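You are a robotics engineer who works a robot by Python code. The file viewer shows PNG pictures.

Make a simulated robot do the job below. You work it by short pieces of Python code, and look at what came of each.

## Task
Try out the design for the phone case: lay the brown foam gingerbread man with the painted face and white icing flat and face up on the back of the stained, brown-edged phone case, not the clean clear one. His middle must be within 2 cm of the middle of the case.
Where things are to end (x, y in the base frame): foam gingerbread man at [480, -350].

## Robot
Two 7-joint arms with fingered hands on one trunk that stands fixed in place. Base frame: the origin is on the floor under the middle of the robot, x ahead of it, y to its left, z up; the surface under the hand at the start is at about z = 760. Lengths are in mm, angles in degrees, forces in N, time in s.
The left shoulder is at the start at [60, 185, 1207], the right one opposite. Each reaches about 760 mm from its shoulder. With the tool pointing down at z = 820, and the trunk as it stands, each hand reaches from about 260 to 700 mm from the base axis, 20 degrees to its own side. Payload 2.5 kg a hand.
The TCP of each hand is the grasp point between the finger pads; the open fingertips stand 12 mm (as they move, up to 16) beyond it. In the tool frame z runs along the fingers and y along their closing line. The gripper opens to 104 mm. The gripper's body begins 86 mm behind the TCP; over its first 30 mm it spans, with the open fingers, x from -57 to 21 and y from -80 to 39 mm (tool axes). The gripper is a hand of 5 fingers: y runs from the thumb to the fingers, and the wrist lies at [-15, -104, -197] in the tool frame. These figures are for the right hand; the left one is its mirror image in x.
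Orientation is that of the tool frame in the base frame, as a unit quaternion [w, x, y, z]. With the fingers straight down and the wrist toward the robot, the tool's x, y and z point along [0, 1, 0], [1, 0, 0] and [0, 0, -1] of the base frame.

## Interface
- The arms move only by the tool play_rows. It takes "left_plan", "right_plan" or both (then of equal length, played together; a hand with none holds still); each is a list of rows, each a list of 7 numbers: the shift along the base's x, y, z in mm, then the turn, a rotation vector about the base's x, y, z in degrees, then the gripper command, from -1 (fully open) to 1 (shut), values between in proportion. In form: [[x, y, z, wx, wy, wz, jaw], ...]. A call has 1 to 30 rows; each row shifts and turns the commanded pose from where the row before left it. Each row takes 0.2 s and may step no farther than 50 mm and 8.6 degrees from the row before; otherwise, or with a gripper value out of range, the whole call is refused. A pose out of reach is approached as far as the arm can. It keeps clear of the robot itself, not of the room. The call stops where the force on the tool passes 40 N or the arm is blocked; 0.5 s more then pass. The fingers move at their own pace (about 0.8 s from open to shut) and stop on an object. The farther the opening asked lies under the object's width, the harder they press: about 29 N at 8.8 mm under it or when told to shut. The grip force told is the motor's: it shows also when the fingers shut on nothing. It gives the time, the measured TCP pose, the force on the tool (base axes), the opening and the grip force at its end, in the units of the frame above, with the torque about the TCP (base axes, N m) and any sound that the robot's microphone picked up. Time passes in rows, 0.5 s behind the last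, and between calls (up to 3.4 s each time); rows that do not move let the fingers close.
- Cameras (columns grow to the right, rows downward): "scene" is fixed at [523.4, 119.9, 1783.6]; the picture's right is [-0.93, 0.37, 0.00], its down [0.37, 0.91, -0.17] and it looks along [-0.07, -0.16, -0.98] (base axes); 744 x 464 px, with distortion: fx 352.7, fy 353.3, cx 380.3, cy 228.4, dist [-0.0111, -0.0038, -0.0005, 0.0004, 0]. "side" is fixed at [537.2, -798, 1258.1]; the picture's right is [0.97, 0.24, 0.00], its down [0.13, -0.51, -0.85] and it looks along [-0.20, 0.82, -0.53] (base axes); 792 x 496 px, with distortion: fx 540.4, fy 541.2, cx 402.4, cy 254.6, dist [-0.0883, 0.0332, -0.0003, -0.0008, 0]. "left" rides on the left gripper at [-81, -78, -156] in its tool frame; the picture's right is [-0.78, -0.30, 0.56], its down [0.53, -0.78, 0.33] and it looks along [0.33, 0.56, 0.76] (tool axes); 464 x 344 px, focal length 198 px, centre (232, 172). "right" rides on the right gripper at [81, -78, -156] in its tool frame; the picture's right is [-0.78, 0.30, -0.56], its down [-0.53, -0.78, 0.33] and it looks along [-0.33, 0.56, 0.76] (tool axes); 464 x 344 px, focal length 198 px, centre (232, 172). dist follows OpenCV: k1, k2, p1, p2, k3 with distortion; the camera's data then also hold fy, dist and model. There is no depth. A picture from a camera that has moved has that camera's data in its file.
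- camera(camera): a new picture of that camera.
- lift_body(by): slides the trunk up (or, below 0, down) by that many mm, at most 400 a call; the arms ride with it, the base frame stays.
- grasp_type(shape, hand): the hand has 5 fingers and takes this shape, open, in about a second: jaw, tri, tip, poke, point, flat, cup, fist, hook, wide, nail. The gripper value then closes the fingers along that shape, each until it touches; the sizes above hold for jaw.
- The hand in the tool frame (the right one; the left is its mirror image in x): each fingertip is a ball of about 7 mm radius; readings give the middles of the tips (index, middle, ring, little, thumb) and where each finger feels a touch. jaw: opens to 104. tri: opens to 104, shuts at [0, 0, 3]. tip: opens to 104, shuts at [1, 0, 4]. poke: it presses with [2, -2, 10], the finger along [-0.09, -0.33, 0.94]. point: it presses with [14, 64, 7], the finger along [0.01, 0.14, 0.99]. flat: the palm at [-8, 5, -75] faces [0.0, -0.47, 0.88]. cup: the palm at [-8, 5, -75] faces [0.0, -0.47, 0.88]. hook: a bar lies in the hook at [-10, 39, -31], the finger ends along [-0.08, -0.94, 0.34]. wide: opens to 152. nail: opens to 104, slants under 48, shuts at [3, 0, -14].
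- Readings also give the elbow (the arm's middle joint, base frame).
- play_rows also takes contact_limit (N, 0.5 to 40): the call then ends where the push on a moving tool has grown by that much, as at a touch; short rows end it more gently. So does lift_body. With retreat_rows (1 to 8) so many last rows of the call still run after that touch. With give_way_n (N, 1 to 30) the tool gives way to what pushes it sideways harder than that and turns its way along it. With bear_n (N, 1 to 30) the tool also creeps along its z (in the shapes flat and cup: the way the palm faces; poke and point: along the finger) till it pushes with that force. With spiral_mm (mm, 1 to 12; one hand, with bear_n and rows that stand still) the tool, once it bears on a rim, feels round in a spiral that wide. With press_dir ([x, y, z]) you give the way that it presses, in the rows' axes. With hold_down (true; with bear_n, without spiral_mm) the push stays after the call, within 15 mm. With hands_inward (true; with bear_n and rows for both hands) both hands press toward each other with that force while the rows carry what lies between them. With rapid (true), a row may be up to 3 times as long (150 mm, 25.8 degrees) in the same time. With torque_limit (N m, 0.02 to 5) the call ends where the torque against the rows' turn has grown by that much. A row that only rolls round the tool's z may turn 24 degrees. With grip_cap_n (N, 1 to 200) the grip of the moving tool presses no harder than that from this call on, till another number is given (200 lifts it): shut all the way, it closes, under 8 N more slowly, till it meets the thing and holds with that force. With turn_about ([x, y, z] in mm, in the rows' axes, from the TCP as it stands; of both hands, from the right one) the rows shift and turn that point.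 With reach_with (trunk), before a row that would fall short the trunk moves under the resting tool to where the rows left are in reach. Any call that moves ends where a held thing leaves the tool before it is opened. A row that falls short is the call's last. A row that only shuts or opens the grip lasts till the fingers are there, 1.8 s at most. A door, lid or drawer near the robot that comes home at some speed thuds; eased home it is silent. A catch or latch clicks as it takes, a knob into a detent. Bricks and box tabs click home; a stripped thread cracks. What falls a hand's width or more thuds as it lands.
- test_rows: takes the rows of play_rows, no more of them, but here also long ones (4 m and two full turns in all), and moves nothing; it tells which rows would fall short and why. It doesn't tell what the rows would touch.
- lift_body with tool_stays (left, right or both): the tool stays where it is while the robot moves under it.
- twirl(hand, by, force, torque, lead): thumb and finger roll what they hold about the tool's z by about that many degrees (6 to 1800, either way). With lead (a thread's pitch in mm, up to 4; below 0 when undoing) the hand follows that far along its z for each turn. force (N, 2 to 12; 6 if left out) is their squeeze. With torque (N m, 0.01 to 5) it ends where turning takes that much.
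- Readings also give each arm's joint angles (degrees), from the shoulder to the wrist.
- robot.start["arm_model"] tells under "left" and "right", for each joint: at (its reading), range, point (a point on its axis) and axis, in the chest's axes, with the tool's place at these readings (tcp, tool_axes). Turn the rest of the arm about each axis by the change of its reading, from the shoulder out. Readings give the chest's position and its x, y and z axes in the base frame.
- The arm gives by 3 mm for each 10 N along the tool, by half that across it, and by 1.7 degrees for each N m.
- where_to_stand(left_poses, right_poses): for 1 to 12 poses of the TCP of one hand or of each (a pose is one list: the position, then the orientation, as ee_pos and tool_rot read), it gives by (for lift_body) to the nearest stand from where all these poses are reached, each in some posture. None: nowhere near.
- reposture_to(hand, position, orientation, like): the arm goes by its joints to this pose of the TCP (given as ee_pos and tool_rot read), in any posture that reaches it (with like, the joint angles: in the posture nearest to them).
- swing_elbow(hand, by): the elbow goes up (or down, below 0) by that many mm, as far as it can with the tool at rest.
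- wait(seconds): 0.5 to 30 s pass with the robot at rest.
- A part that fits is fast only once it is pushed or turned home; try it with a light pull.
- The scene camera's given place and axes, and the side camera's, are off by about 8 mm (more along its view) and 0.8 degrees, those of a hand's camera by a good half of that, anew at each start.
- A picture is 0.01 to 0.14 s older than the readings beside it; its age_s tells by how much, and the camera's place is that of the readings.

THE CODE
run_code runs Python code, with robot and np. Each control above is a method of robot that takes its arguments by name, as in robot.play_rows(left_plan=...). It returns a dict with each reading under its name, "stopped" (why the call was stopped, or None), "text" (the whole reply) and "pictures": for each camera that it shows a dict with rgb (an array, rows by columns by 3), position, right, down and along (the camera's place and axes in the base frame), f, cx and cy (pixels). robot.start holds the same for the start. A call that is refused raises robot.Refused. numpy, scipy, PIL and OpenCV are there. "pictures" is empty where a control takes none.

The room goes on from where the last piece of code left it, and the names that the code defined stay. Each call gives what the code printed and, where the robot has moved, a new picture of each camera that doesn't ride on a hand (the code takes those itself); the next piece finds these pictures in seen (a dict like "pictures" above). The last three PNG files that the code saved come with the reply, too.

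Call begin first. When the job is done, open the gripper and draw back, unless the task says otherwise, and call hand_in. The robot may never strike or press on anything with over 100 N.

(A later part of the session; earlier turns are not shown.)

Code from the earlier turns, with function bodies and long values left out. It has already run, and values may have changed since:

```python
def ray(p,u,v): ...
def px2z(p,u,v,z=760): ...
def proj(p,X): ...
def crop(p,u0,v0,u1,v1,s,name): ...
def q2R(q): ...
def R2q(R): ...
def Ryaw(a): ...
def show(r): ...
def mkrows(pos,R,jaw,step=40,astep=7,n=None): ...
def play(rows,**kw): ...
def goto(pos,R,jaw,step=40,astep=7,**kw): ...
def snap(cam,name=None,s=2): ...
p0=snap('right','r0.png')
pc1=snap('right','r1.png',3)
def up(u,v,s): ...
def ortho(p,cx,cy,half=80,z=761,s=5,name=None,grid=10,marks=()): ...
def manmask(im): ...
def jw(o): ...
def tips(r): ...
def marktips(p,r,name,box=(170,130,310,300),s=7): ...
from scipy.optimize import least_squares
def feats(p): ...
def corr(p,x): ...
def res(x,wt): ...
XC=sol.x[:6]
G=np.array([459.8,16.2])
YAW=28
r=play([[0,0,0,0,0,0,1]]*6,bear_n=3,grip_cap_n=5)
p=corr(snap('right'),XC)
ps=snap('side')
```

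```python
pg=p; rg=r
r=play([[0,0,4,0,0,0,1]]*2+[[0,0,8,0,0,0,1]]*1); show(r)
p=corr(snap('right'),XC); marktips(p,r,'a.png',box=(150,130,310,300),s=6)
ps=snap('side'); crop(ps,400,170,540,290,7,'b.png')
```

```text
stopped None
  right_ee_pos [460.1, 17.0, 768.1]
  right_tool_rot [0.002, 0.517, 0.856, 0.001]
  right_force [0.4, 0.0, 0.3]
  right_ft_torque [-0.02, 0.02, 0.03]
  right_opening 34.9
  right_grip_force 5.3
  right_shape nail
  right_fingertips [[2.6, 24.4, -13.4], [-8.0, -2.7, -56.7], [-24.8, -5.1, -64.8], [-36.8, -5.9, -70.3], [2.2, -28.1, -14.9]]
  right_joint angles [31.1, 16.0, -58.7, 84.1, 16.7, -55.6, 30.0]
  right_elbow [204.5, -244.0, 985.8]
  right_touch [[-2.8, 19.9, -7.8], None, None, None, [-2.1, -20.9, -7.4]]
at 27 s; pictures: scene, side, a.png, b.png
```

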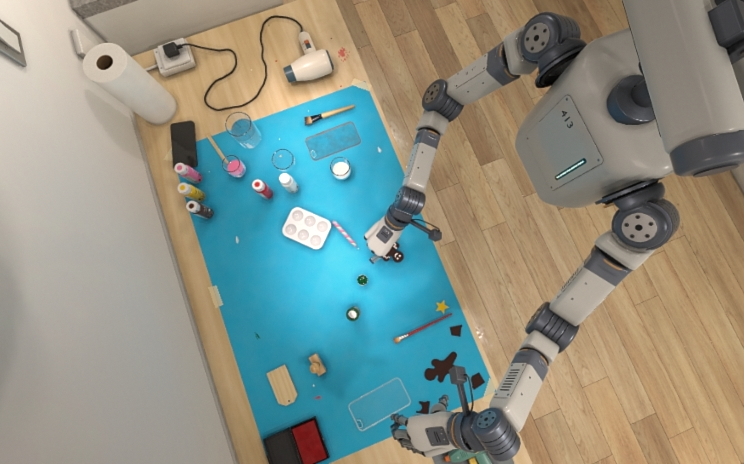

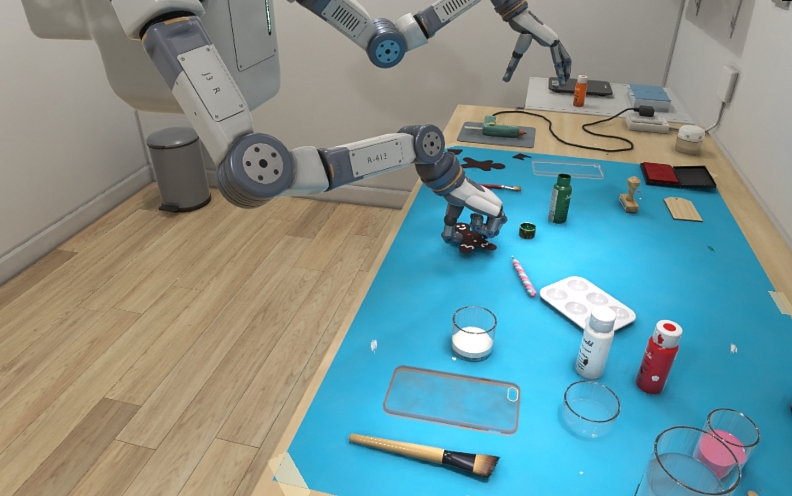

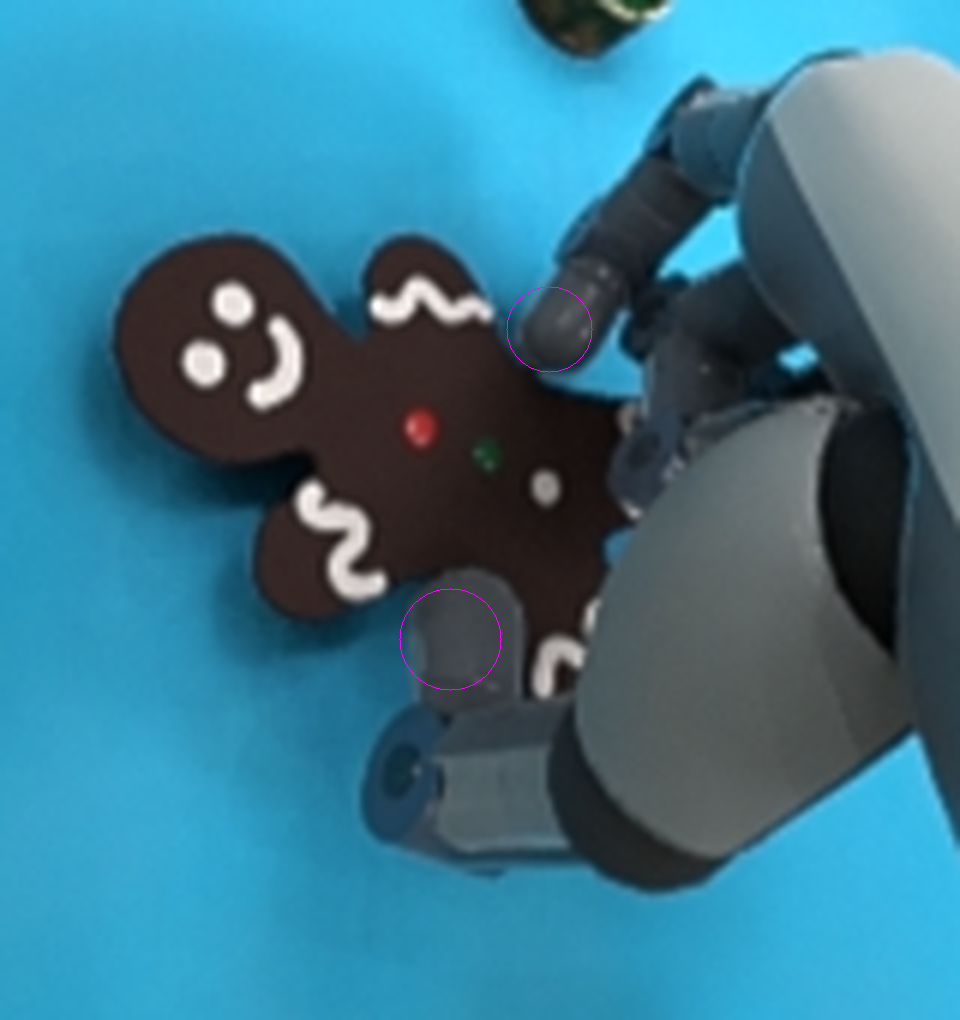

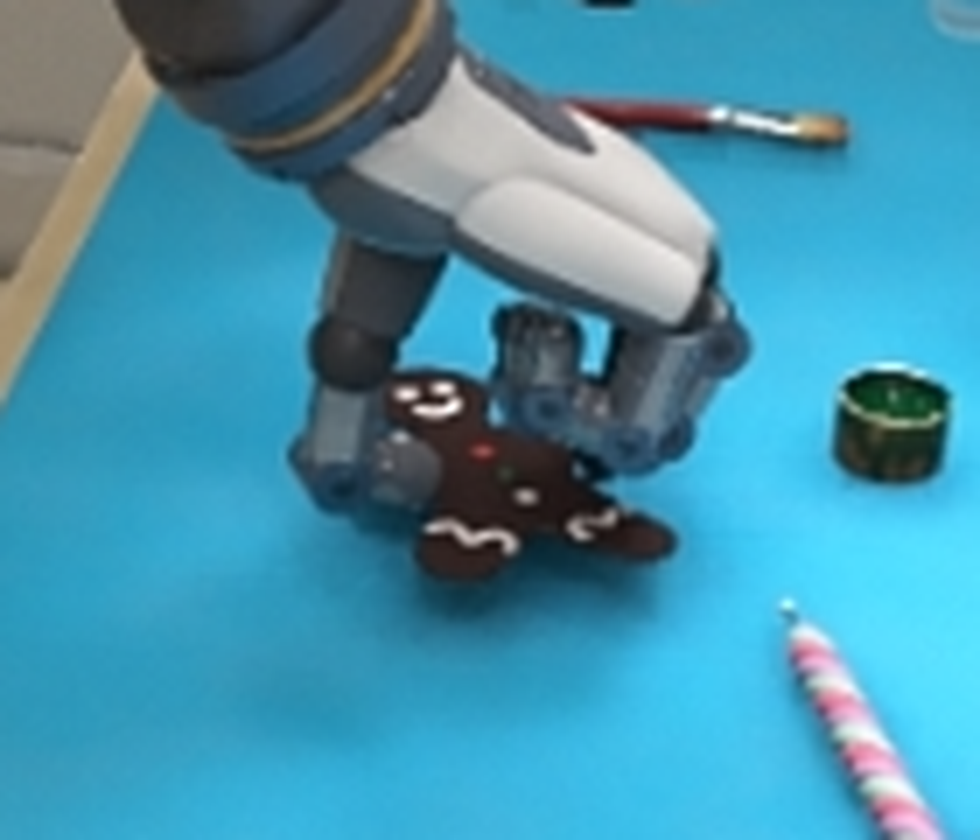

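```python
c1=corr(pc1,XC); c0=corr(p0,XC)
ortho(c1,485,-315,half=115,z=769,s=4,name='a.png')
# rim of the glass: fit a circle to rim points from two views
rim1=[up(u,v,3) for u,v in [(218,322),(240,285),(290,274),(350,292),(388,328),(396,360),(370,395),(320,404),(260,387),(228,355)]]
rim0=[up(u,v,2) for u,v in [(246,261),(256,243),(275,239),(300,248),(313,270),(305,289),(285,294),(258,284)]]
for z in (795,800,805,810):
    o=[]
    for p_,rim in ((c1,rim1),(c0,rim0)):
        Q=np.array([px2z(p_,*q,z)[:2] for q in rim])
        s=least_squares(lambda x:np.linalg.norm(Q-x[:2],axis=1)-x[2],[*Q.mean(0),28]); o.append(np.round(s.x,1))
    print(z,o)
for z in (764,768,772):
  C=[px2z(c1,*up(u,v,3),z) for u,v in [(500,375),(626,457),(490,729),(315,645)]]
  print(z,np.round(C,1)[:,:2].tolist(),np.mean(C,0))
  C=[px2z(c0,*up(u,v,2),z) for u,v in [(356,276),(412,312),(353,430),(283,393)]]
  print(z,np.round(C,1)[:,:2].tolist(),np.mean(C,0))
print(robot.test_rows(right_plan=[[0,0,65,0,0,0,1],[-40,-150,0,0,0,-50,1],[0,-215,0,0,0,-74,1],[55,0,0,0,0,0,1],[0,0,-72,0,0,0,1]])['text'])
```

```text
795 [array([ 503.1, -242.2,   29.4]), array([ 499.4, -246.2,   29.3])]
800 [array([ 500.3, -243.7,   28.8]), array([ 496.5, -246.8,   28.9])]
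805 [array([ 497.5, -245.2,   28.2]), array([ 493.6, -247.5,   28.5])]
810 [array([ 494.7, -246.7,   27.6]), array([ 490.7, -248.1,   28. ])]
764 [[563.8, -304.0], [568.2, -384.7], [406.8, -386.5], [407.0, -309.4]] [ 486.46348218 -346.14460075  764.        ]
764 [[560.9, -309.0], [564.5, -386.4], [405.0, -387.9], [404.3, -312.4]] [ 483.67385616 -348.94051042  764.        ]
768 [[561.0, -304.2], [565.3, -383.7], [406.2, -385.5], [406.4, -309.5]] [ 484.71670446 -345.72731691  768.        ]
768 [[558.1, -308.8], [561.8, -385.4], [403.8, -386.9], [403.1, -312.2]] [ 481.6978085 -348.3519125  768.       ]
772 [[558.1, -304.4], [562.3, -382.7], [405.6, -384.5], [405.8, -309.6]] [ 482.96992674 -345.31003308  772.        ]
772 [[555.4, -308.7], [559.0, -384.5], [402.6, -385.9], [401.9, -312.0]] [ 479.72176084 -347.76331458  772.        ]
every row is in reach
right fingertips at the last pose, as now bent (base frame): [[475.0, -373.0, 775.0], [467.0, -344.0, 818.0], [452.0, -341.0, 825.0], [440.0, -338.0, 831.0], [481.0, -322.0, 776.0]]
at 27 s; pictures: scene, side, a.png
```

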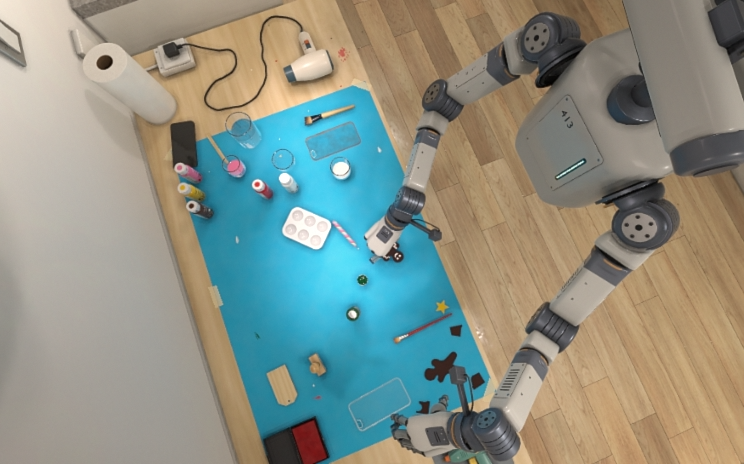

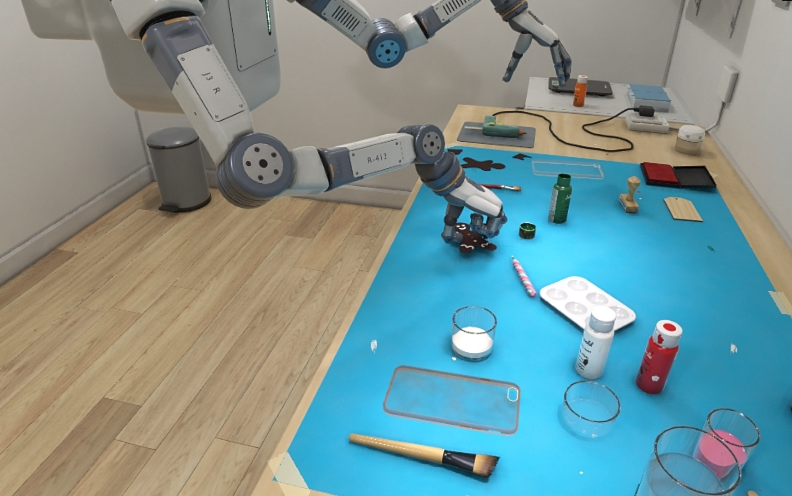

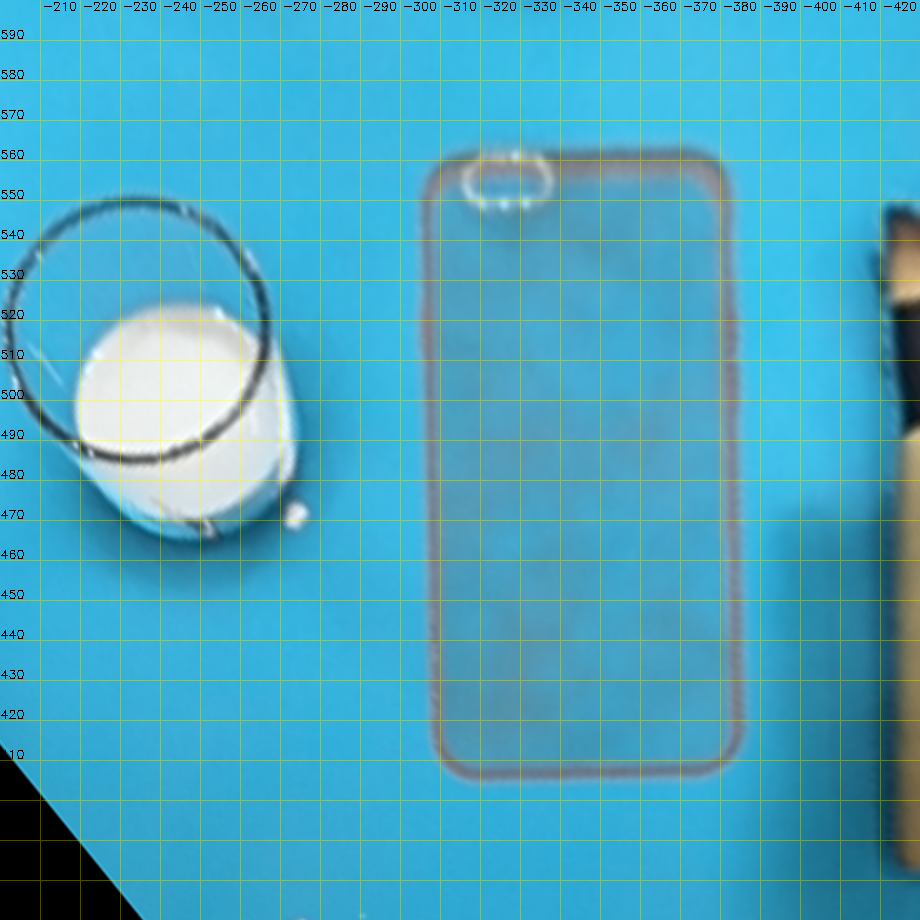

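```python
r=play([[0,0,8,0,0,0,1]]*8); print(r['stopped'],r['right_opening'])
r=goto([415,-135,835],Ryaw(-30),1,step=12,astep=3.5); show(r)
p=corr(snap('right'),XC); marktips(p,r,'a.png',box=(150,130,310,300),s=6)
```

```text
stopped in row 8 (right hand): the held thing left the tool; the commanded pose is now the measured one 19.8
stopped None
  right_ee_pos [414.9, -133.7, 834.7]
  right_tool_rot [0.0, 0.865, 0.501, 0.005]
  right_force [-0.1, 0.0, 0.7]
  right_ft_torque [-0.02, 0.01, 0.0]
  right_opening 0.0
  right_grip_force 5.3
  right_shape nail
  right_fingertips [[4.6, 4.1, -13.1], [-7.6, -2.9, -56.8], [-24.8, -4.8, -64.3], [-36.5, -5.3, -69.2], [1.7, -7.1, -14.2]]
  right_joint angles [16.1, 24.1, -42.5, 114.0, -7.0, -97.5, 71.6]
  right_elbow [144.4, -286.0, 969.6]
at 33 s; pictures: scene, side, a.png
```

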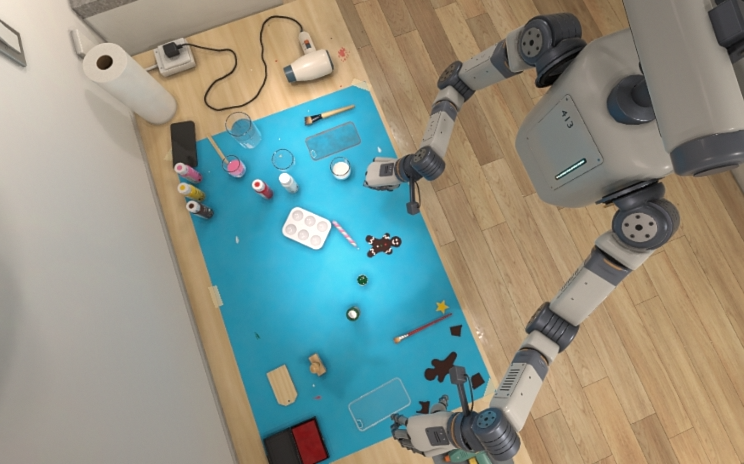

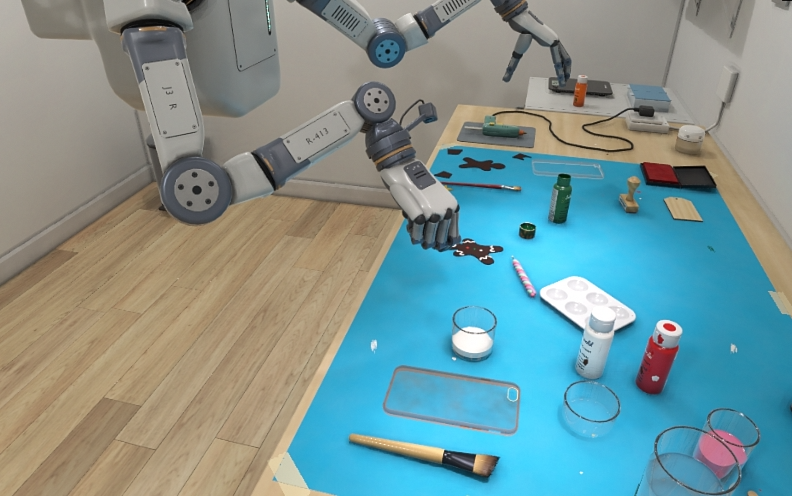

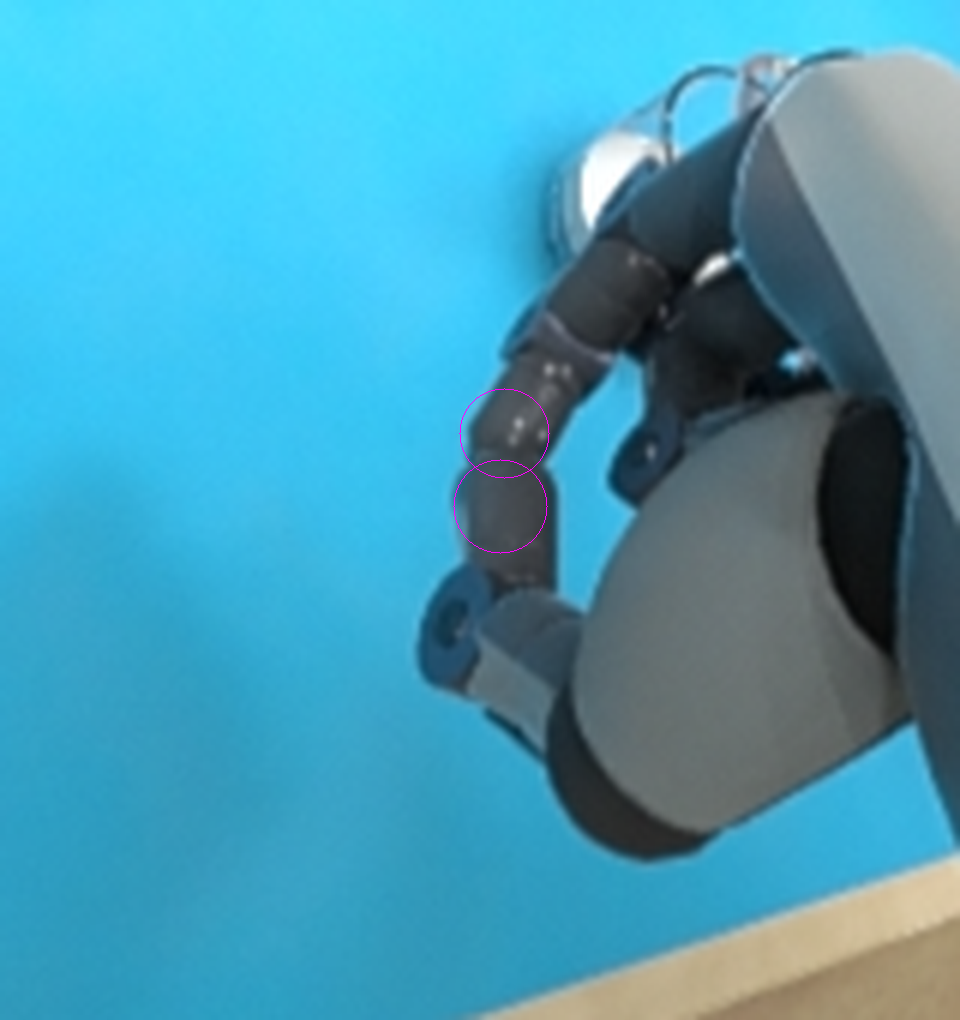

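```python
r=goto([430,-10,830],Ryaw(30),jw(47)); r=play([[0,0,0,0,0,0,jw(47)]]*2)
pa=corr(snap('right','r1.png',2),XC)
r=goto([450,-30,820],Ryaw(70),jw(47)); r=play([[0,0,0,0,0,0,jw(47)]]*2); show(r)
pb=corr(snap('right'),XC)
def measure(p,cx,cy,z=762,name=None):
    im,X,Y=ortho(p,cx,cy,z=z,name=name)
    m=manmask(im); pts=np.stack([X[m],Y[m]],1); c=pts.mean(0)
    w,v=np.linalg.eigh(np.cov(pts.T)); a=v[:,1]
    t=(pts-c)@a
    if t.max()<-t.min(): a=-a
    print('centroid',c.round(1),'pca',np.degrees(np.arctan2(a[1],a[0])).round(1),'area',m.sum()/25)
    return c,a,m,X,Y
ma=measure(pa,462,2,name='a.png'); mb=measure(pb,462,2,name='b.png')
```

```text
stopped None
  right_ee_pos [450.3, -28.4, 821.6]
  right_tool_rot [-0.002, 0.173, 0.985, -0.001]
  right_force [0.4, -0.5, 0.4]
  right_ft_torque [0.01, -0.03, -0.02]
  right_opening 46.9
  right_grip_force 0.1
  right_shape nail
  right_fingertips [[0.3, 31.2, -14.0], [-9.1, -4.1, -47.3], [-24.9, -7.0, -54.9], [-35.7, -7.9, -62.2], [0.7, -30.3, -13.4]]
  right_joint angles [43.3, 29.8, -59.8, 84.9, 69.0, -56.0, -31.2]
  right_elbow [233.7, -304.4, 1034.5]
centroid [459.6   4.9] pca 168.7 area 4043.72
centroid [489.5  -6.3] pca -57.4 area 8024.48
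at 38 s; pictures: scene, side, r1.png, a.png, b.png
```

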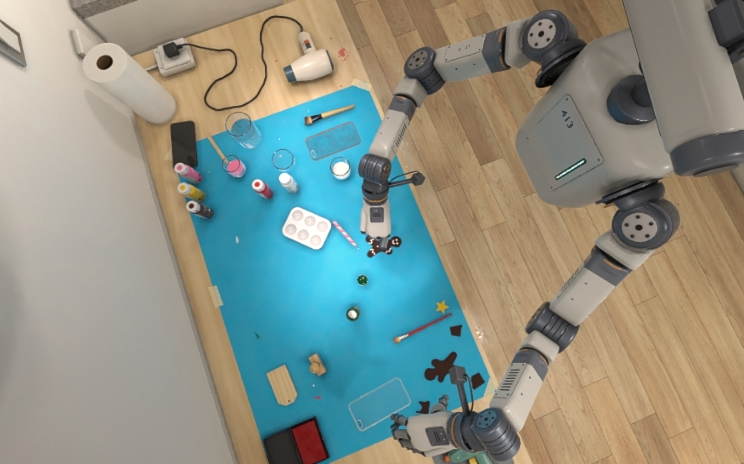

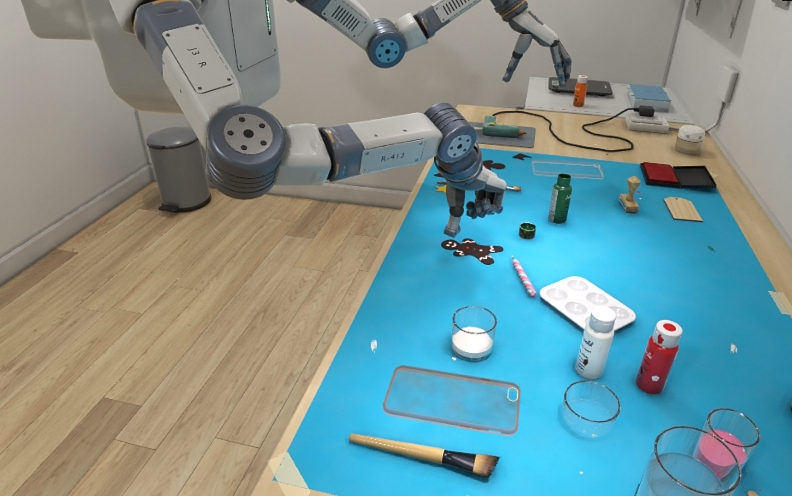

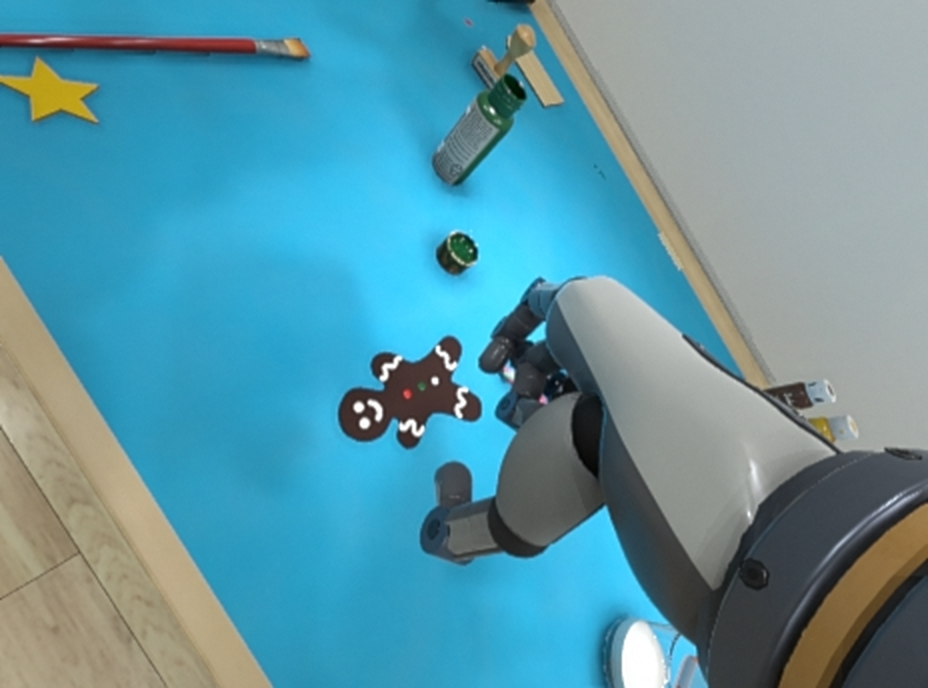

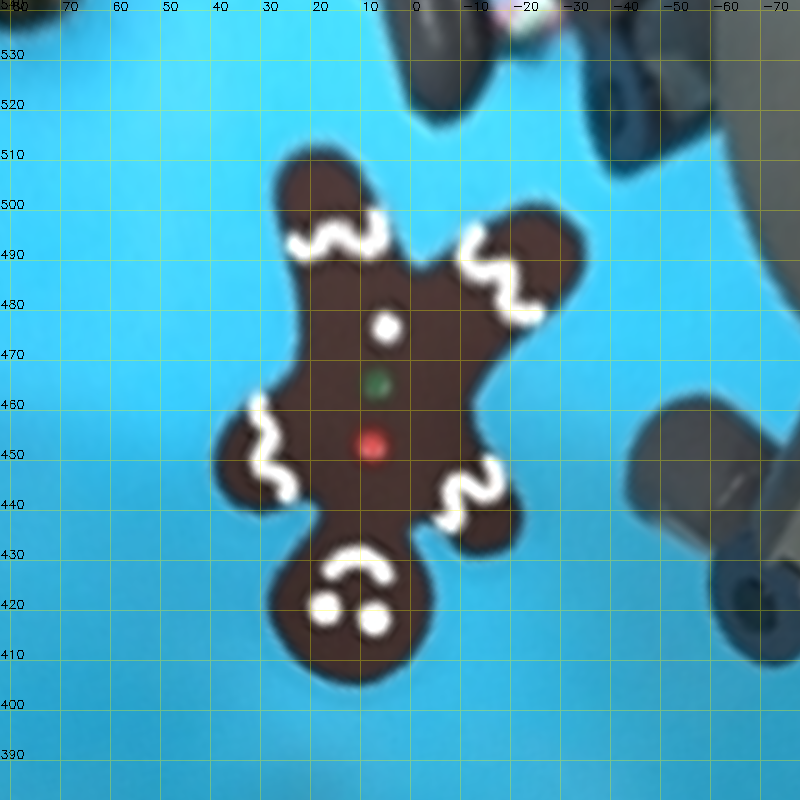

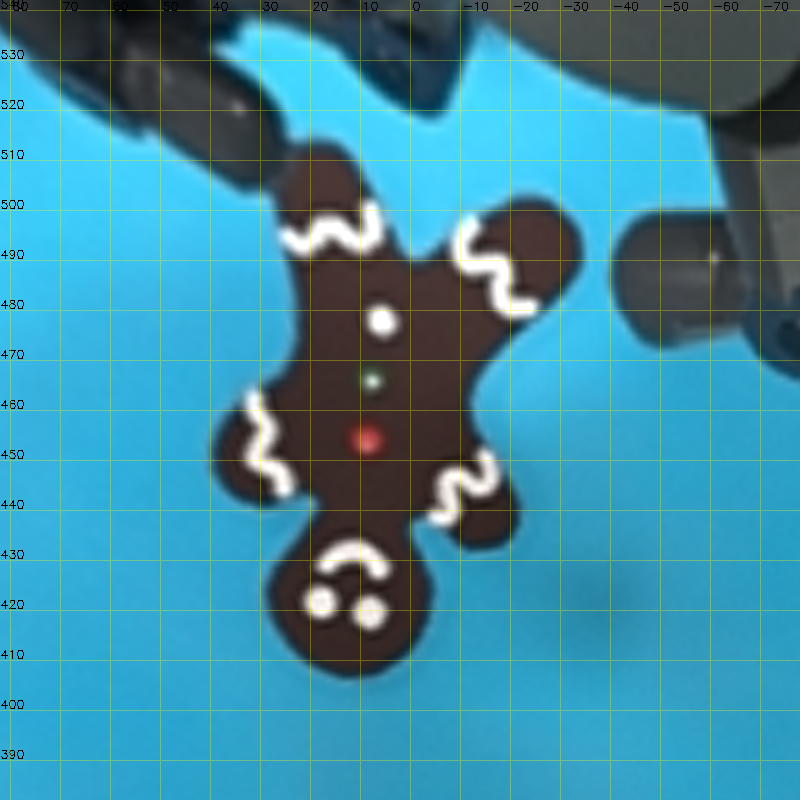

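```python
Rg=q2R(rg['right_tool_rot']); tg=np.array(rg['right_ee_pos'])
tt=tg+Rg.apply([[-2.8,19.9,-7.8],[-2.1,-20.9,-7.4]]); print(tt)
tp=tips(rg)[[0,4]]
ortho(pg,457,20,half=45,s=10,z=762,name='a.png',marks=[(*tt[0][:2],1),(*tt[1][:2],1),(*tp[0][:2],7),(*tp[1][:2],7)])
ortho(pa,467,5,half=45,s=10,z=762,name='b.png')
print(robot.test_rows(right_plan=[[17,34,-69,0,0,2,0]])['text'])
print(robot.test_rows(right_plan=[[17,34,-69,0,0,2,0],[0,0,25,0,0,0,0],[-50,-100,0,0,0,-60,0],[-20,-120,0,0,0,-60,0],[0,-130,0,0,0,-45,0],[75,0,0,0,0,0,0],[0,0,-17,0,0,0,0]])['text'])
```

```text
[[479.68139436  23.5867258  760.88183354]
 [443.24637981   5.21635011 760.32594522]]
every row is in reach
right fingertips at the last pose, as now bent (base frame): [[476.0, 34.0, 766.0], [474.0, -2.0, 799.0], [489.0, -10.0, 807.0], [499.0, -14.0, 814.0], [457.0, -25.0, 766.0]]
every row is in reach
right fingertips at the last pose, as now bent (base frame): [[471.0, -377.0, 774.0], [463.0, -342.0, 807.0], [447.0, -338.0, 815.0], [436.0, -336.0, 822.0], [474.0, -315.0, 774.0]]
at 38 s; pictures: scene, side, a.png, b.png
```

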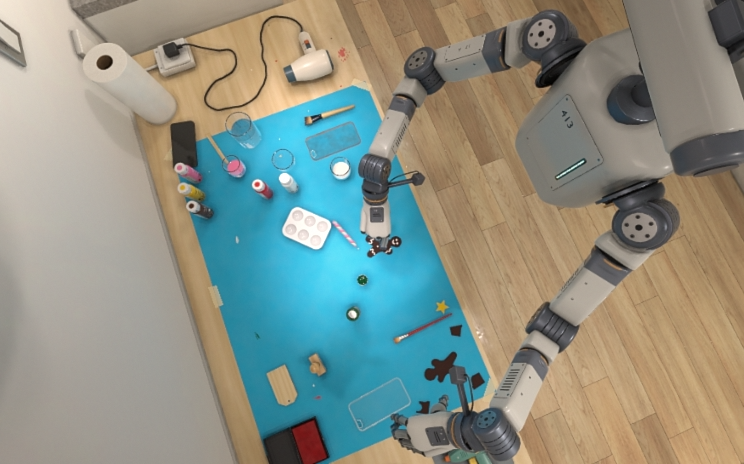

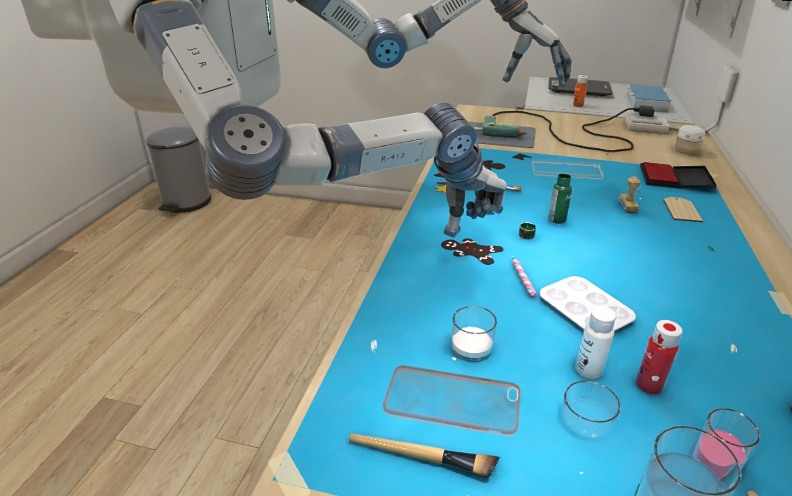

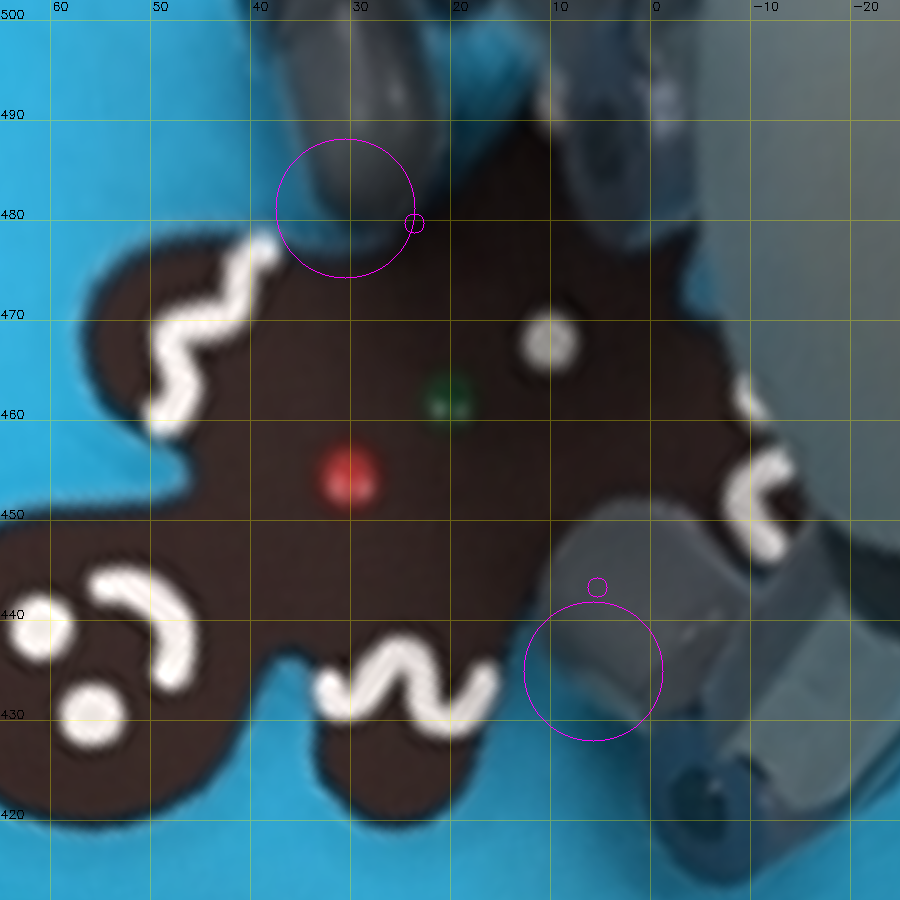

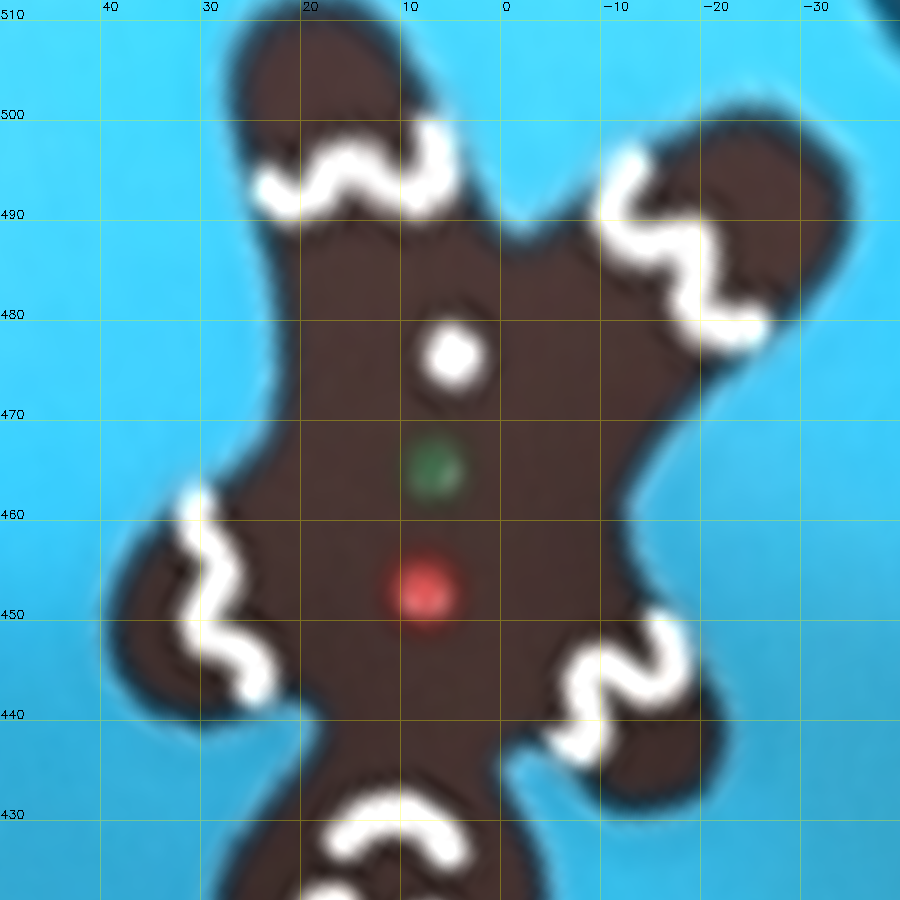

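```python
YAW=74
xt=np.array([-np.sin(np.radians(YAW)),np.cos(np.radians(YAW))]); yt=np.array([np.cos(np.radians(YAW)),np.sin(np.radians(YAW))])
cen=np.array([460.1,5.2])
G=cen-xt*6.3+yt*1.6; print(G)
goto([*G,790],Ryaw(YAW),jw(47))
r=goto([*G,766],Ryaw(YAW),jw(47),step=6,contact_limit=3)
r=goto([*G,759],Ryaw(YAW),jw(47),step=2,contact_limit=2)
r=play([[0,0,0,0,0,0,jw(47)]]*3); show(r)
p=corr(snap('right'),XC); marktips(p,r,'a.png',box=(150,130,310,300),s=6)
tp=tips(r)[[0,4]]
ortho(p,467,5,half=45,s=10,z=763,name='b.png',marks=[(*tp[0][:2],7),(*tp[1][:2],7)]);
```

```text
[466.59696845   5.00150337]
stopped None
  right_ee_pos [466.7, 4.4, 761.2]
  right_tool_rot [-0.001, 0.14, 0.99, 0.002]
  right_force [-0.6, 0.5, 0.2]
  right_ft_torque [-0.01, -0.02, 0.0]
  right_opening 46.9
  right_grip_force 0.1
  right_shape nail
  right_fingertips [[0.3, 31.2, -14.0], [-9.1, -4.1, -47.3], [-24.9, -7.0, -54.9], [-35.7, -7.9, -62.2], [0.7, -30.3, -13.4]]
  right_joint angles [42.8, 17.1, -61.2, 63.2, 72.5, -50.3, -47.2]
  right_elbow [246.8, -248.2, 1023.3]
at 42 s; pictures: scene, side, a.png, b.png
```

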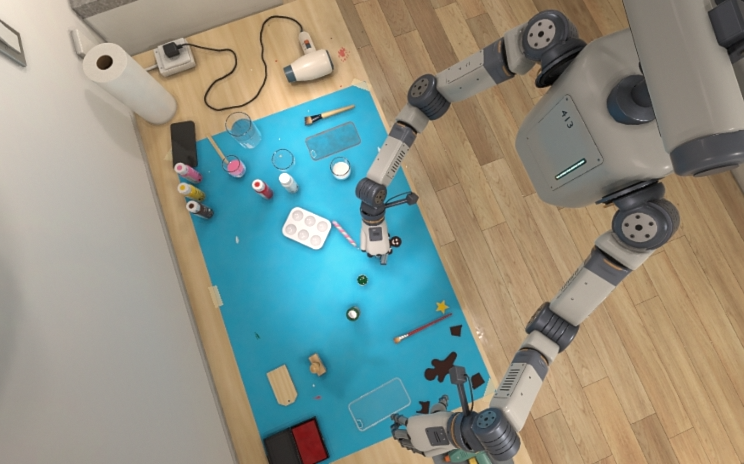

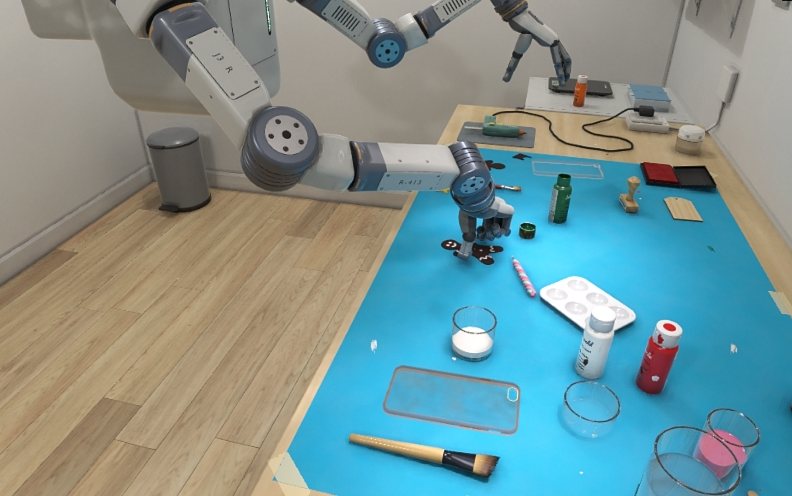

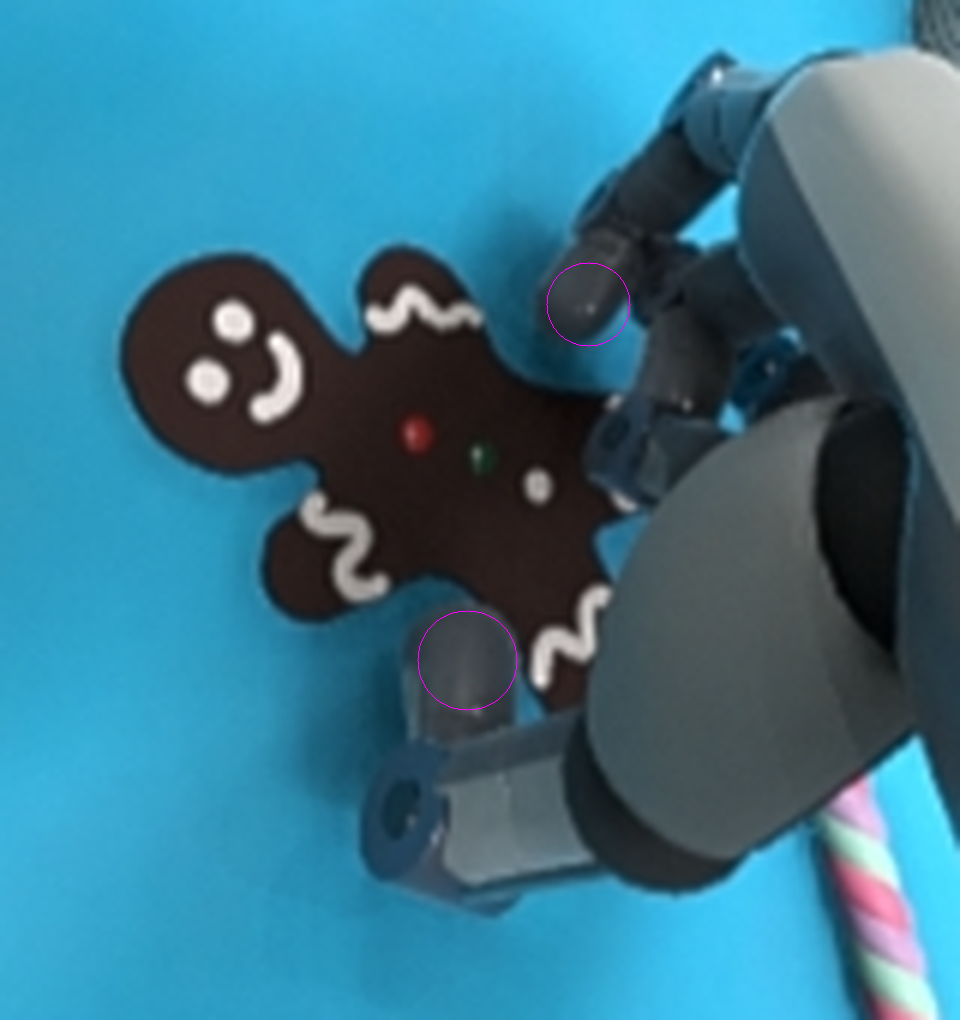

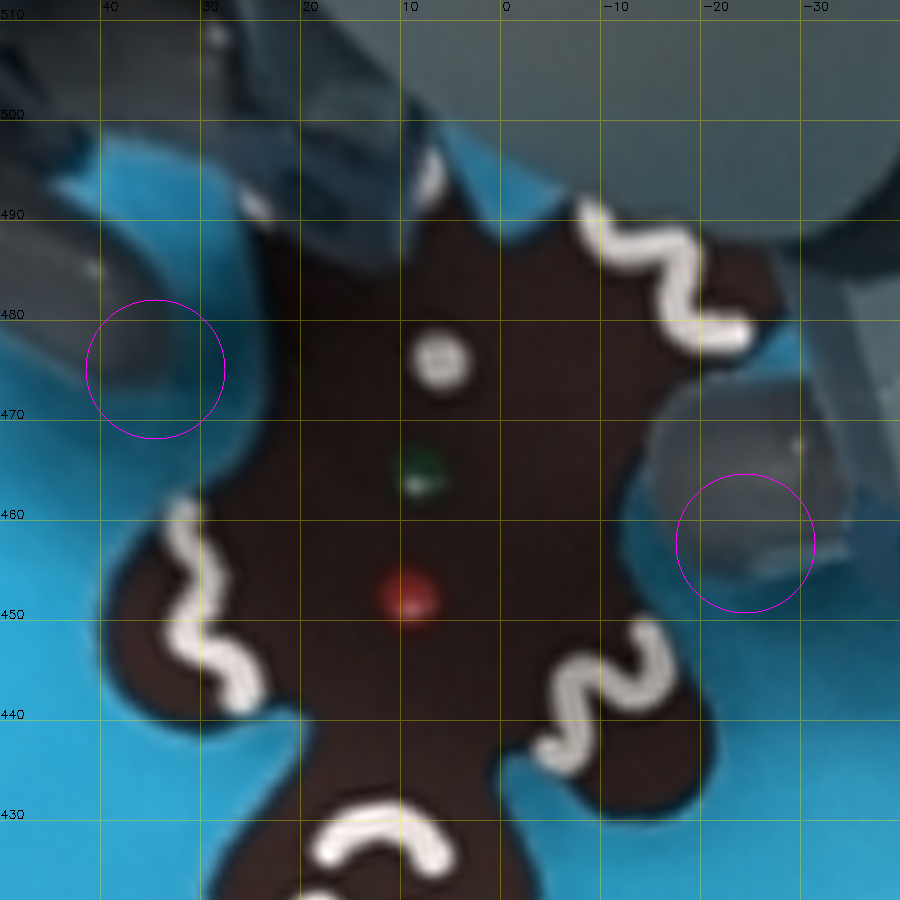

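```python
r=play([[-1,0.6,-1,0,0,0,jw(47)]]+[[0,0,-1.5,0,0,0,jw(47)]]*8,contact_limit=2); print(r['stopped'],r['right_ee_pos'],r.get('right_touch'))
r=play([[0,0,0,0,0,0,jw(47)]]*6,bear_n=3); show(r)
r=play([[0,0,0,0,0,0,1]]*8,bear_n=3,grip_cap_n=3); show(r)
p=corr(snap('right'),XC); marktips(p,r,'a.png',box=(150,130,310,300),s=6)
def touches(r):
    R=q2R(r['right_tool_rot']); return [np.array(r['right_ee_pos'])+R.apply(t) for t in r.get('right_touch',[]) if t is not None]
print(touches(r))
ortho(p,467,5,half=45,s=10,z=763,name='b.png',marks=[(*t[:2],1) for t in touches(r)]);
pg2=p; rg2=r
```

```text
stopped in row 6 (right hand): the force on the tool changed by as much as was asked; the commanded pose now lies on the row's line, as far along as the tool got [465.8, 5.3, 754.5] [None, None, None, None, [-2.9, -25.6, -6.4]]
stopped None
  right_ee_pos [466.1, 5.6, 754.4]
  right_tool_rot [-0.001, 0.141, 0.99, 0.002]
  right_force [0.2, -0.4, 4.7]
  right_ft_torque [-0.12, 0.02, 0.05]
  right_opening 47.1
  right_grip_force 0.0
  right_shape nail
  right_fingertips [[0.3, 31.2, -14.0], [-9.1, -4.1, -47.3], [-24.9, -7.0, -54.9], [-35.7, -7.9, -62.2], [0.7, -30.3, -13.4]]
  right_joint angles [42.5, 16.3, -61.1, 61.5, 72.6, -49.6, -48.4]
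  right_elbow [242.5, -242.4, 1018.7]
  right_touch [None, None, None, None, [-1.9, -25.9, -6.5]]
stopped None
  right_ee_pos [465.8, 5.1, 752.4]
  right_tool_rot [-0.001, 0.139, 0.99, 0.002]
  right_force [-0.9, 0.9, 3.4]
  right_ft_torque [-0.04, 0.04, 0.06]
  right_opening 35.9
  right_grip_force 3.2
  right_shape nail
  right_fingertips [[2.0, 24.9, -13.7], [-9.4, -3.6, -53.2], [-25.5, -5.6, -60.1], [-35.8, -8.1, -66.1], [2.0, -25.5, -15.9]]
  right_joint angles [42.5, 16.3, -61.1, 61.4, 72.7, -49.7, -48.6]
  right_elbow [242.5, -242.4, 1018.7]
  right_touch [[-2.8, 20.9, -7.5], None, None, None, [1.7, -20.9, -8.1]]
[array([474.25790604,  24.38890043, 759.96981808]), array([458.42178831, -14.55796267, 760.42723463])]
at 46 s; pictures: scene, side, a.png, b.png
```

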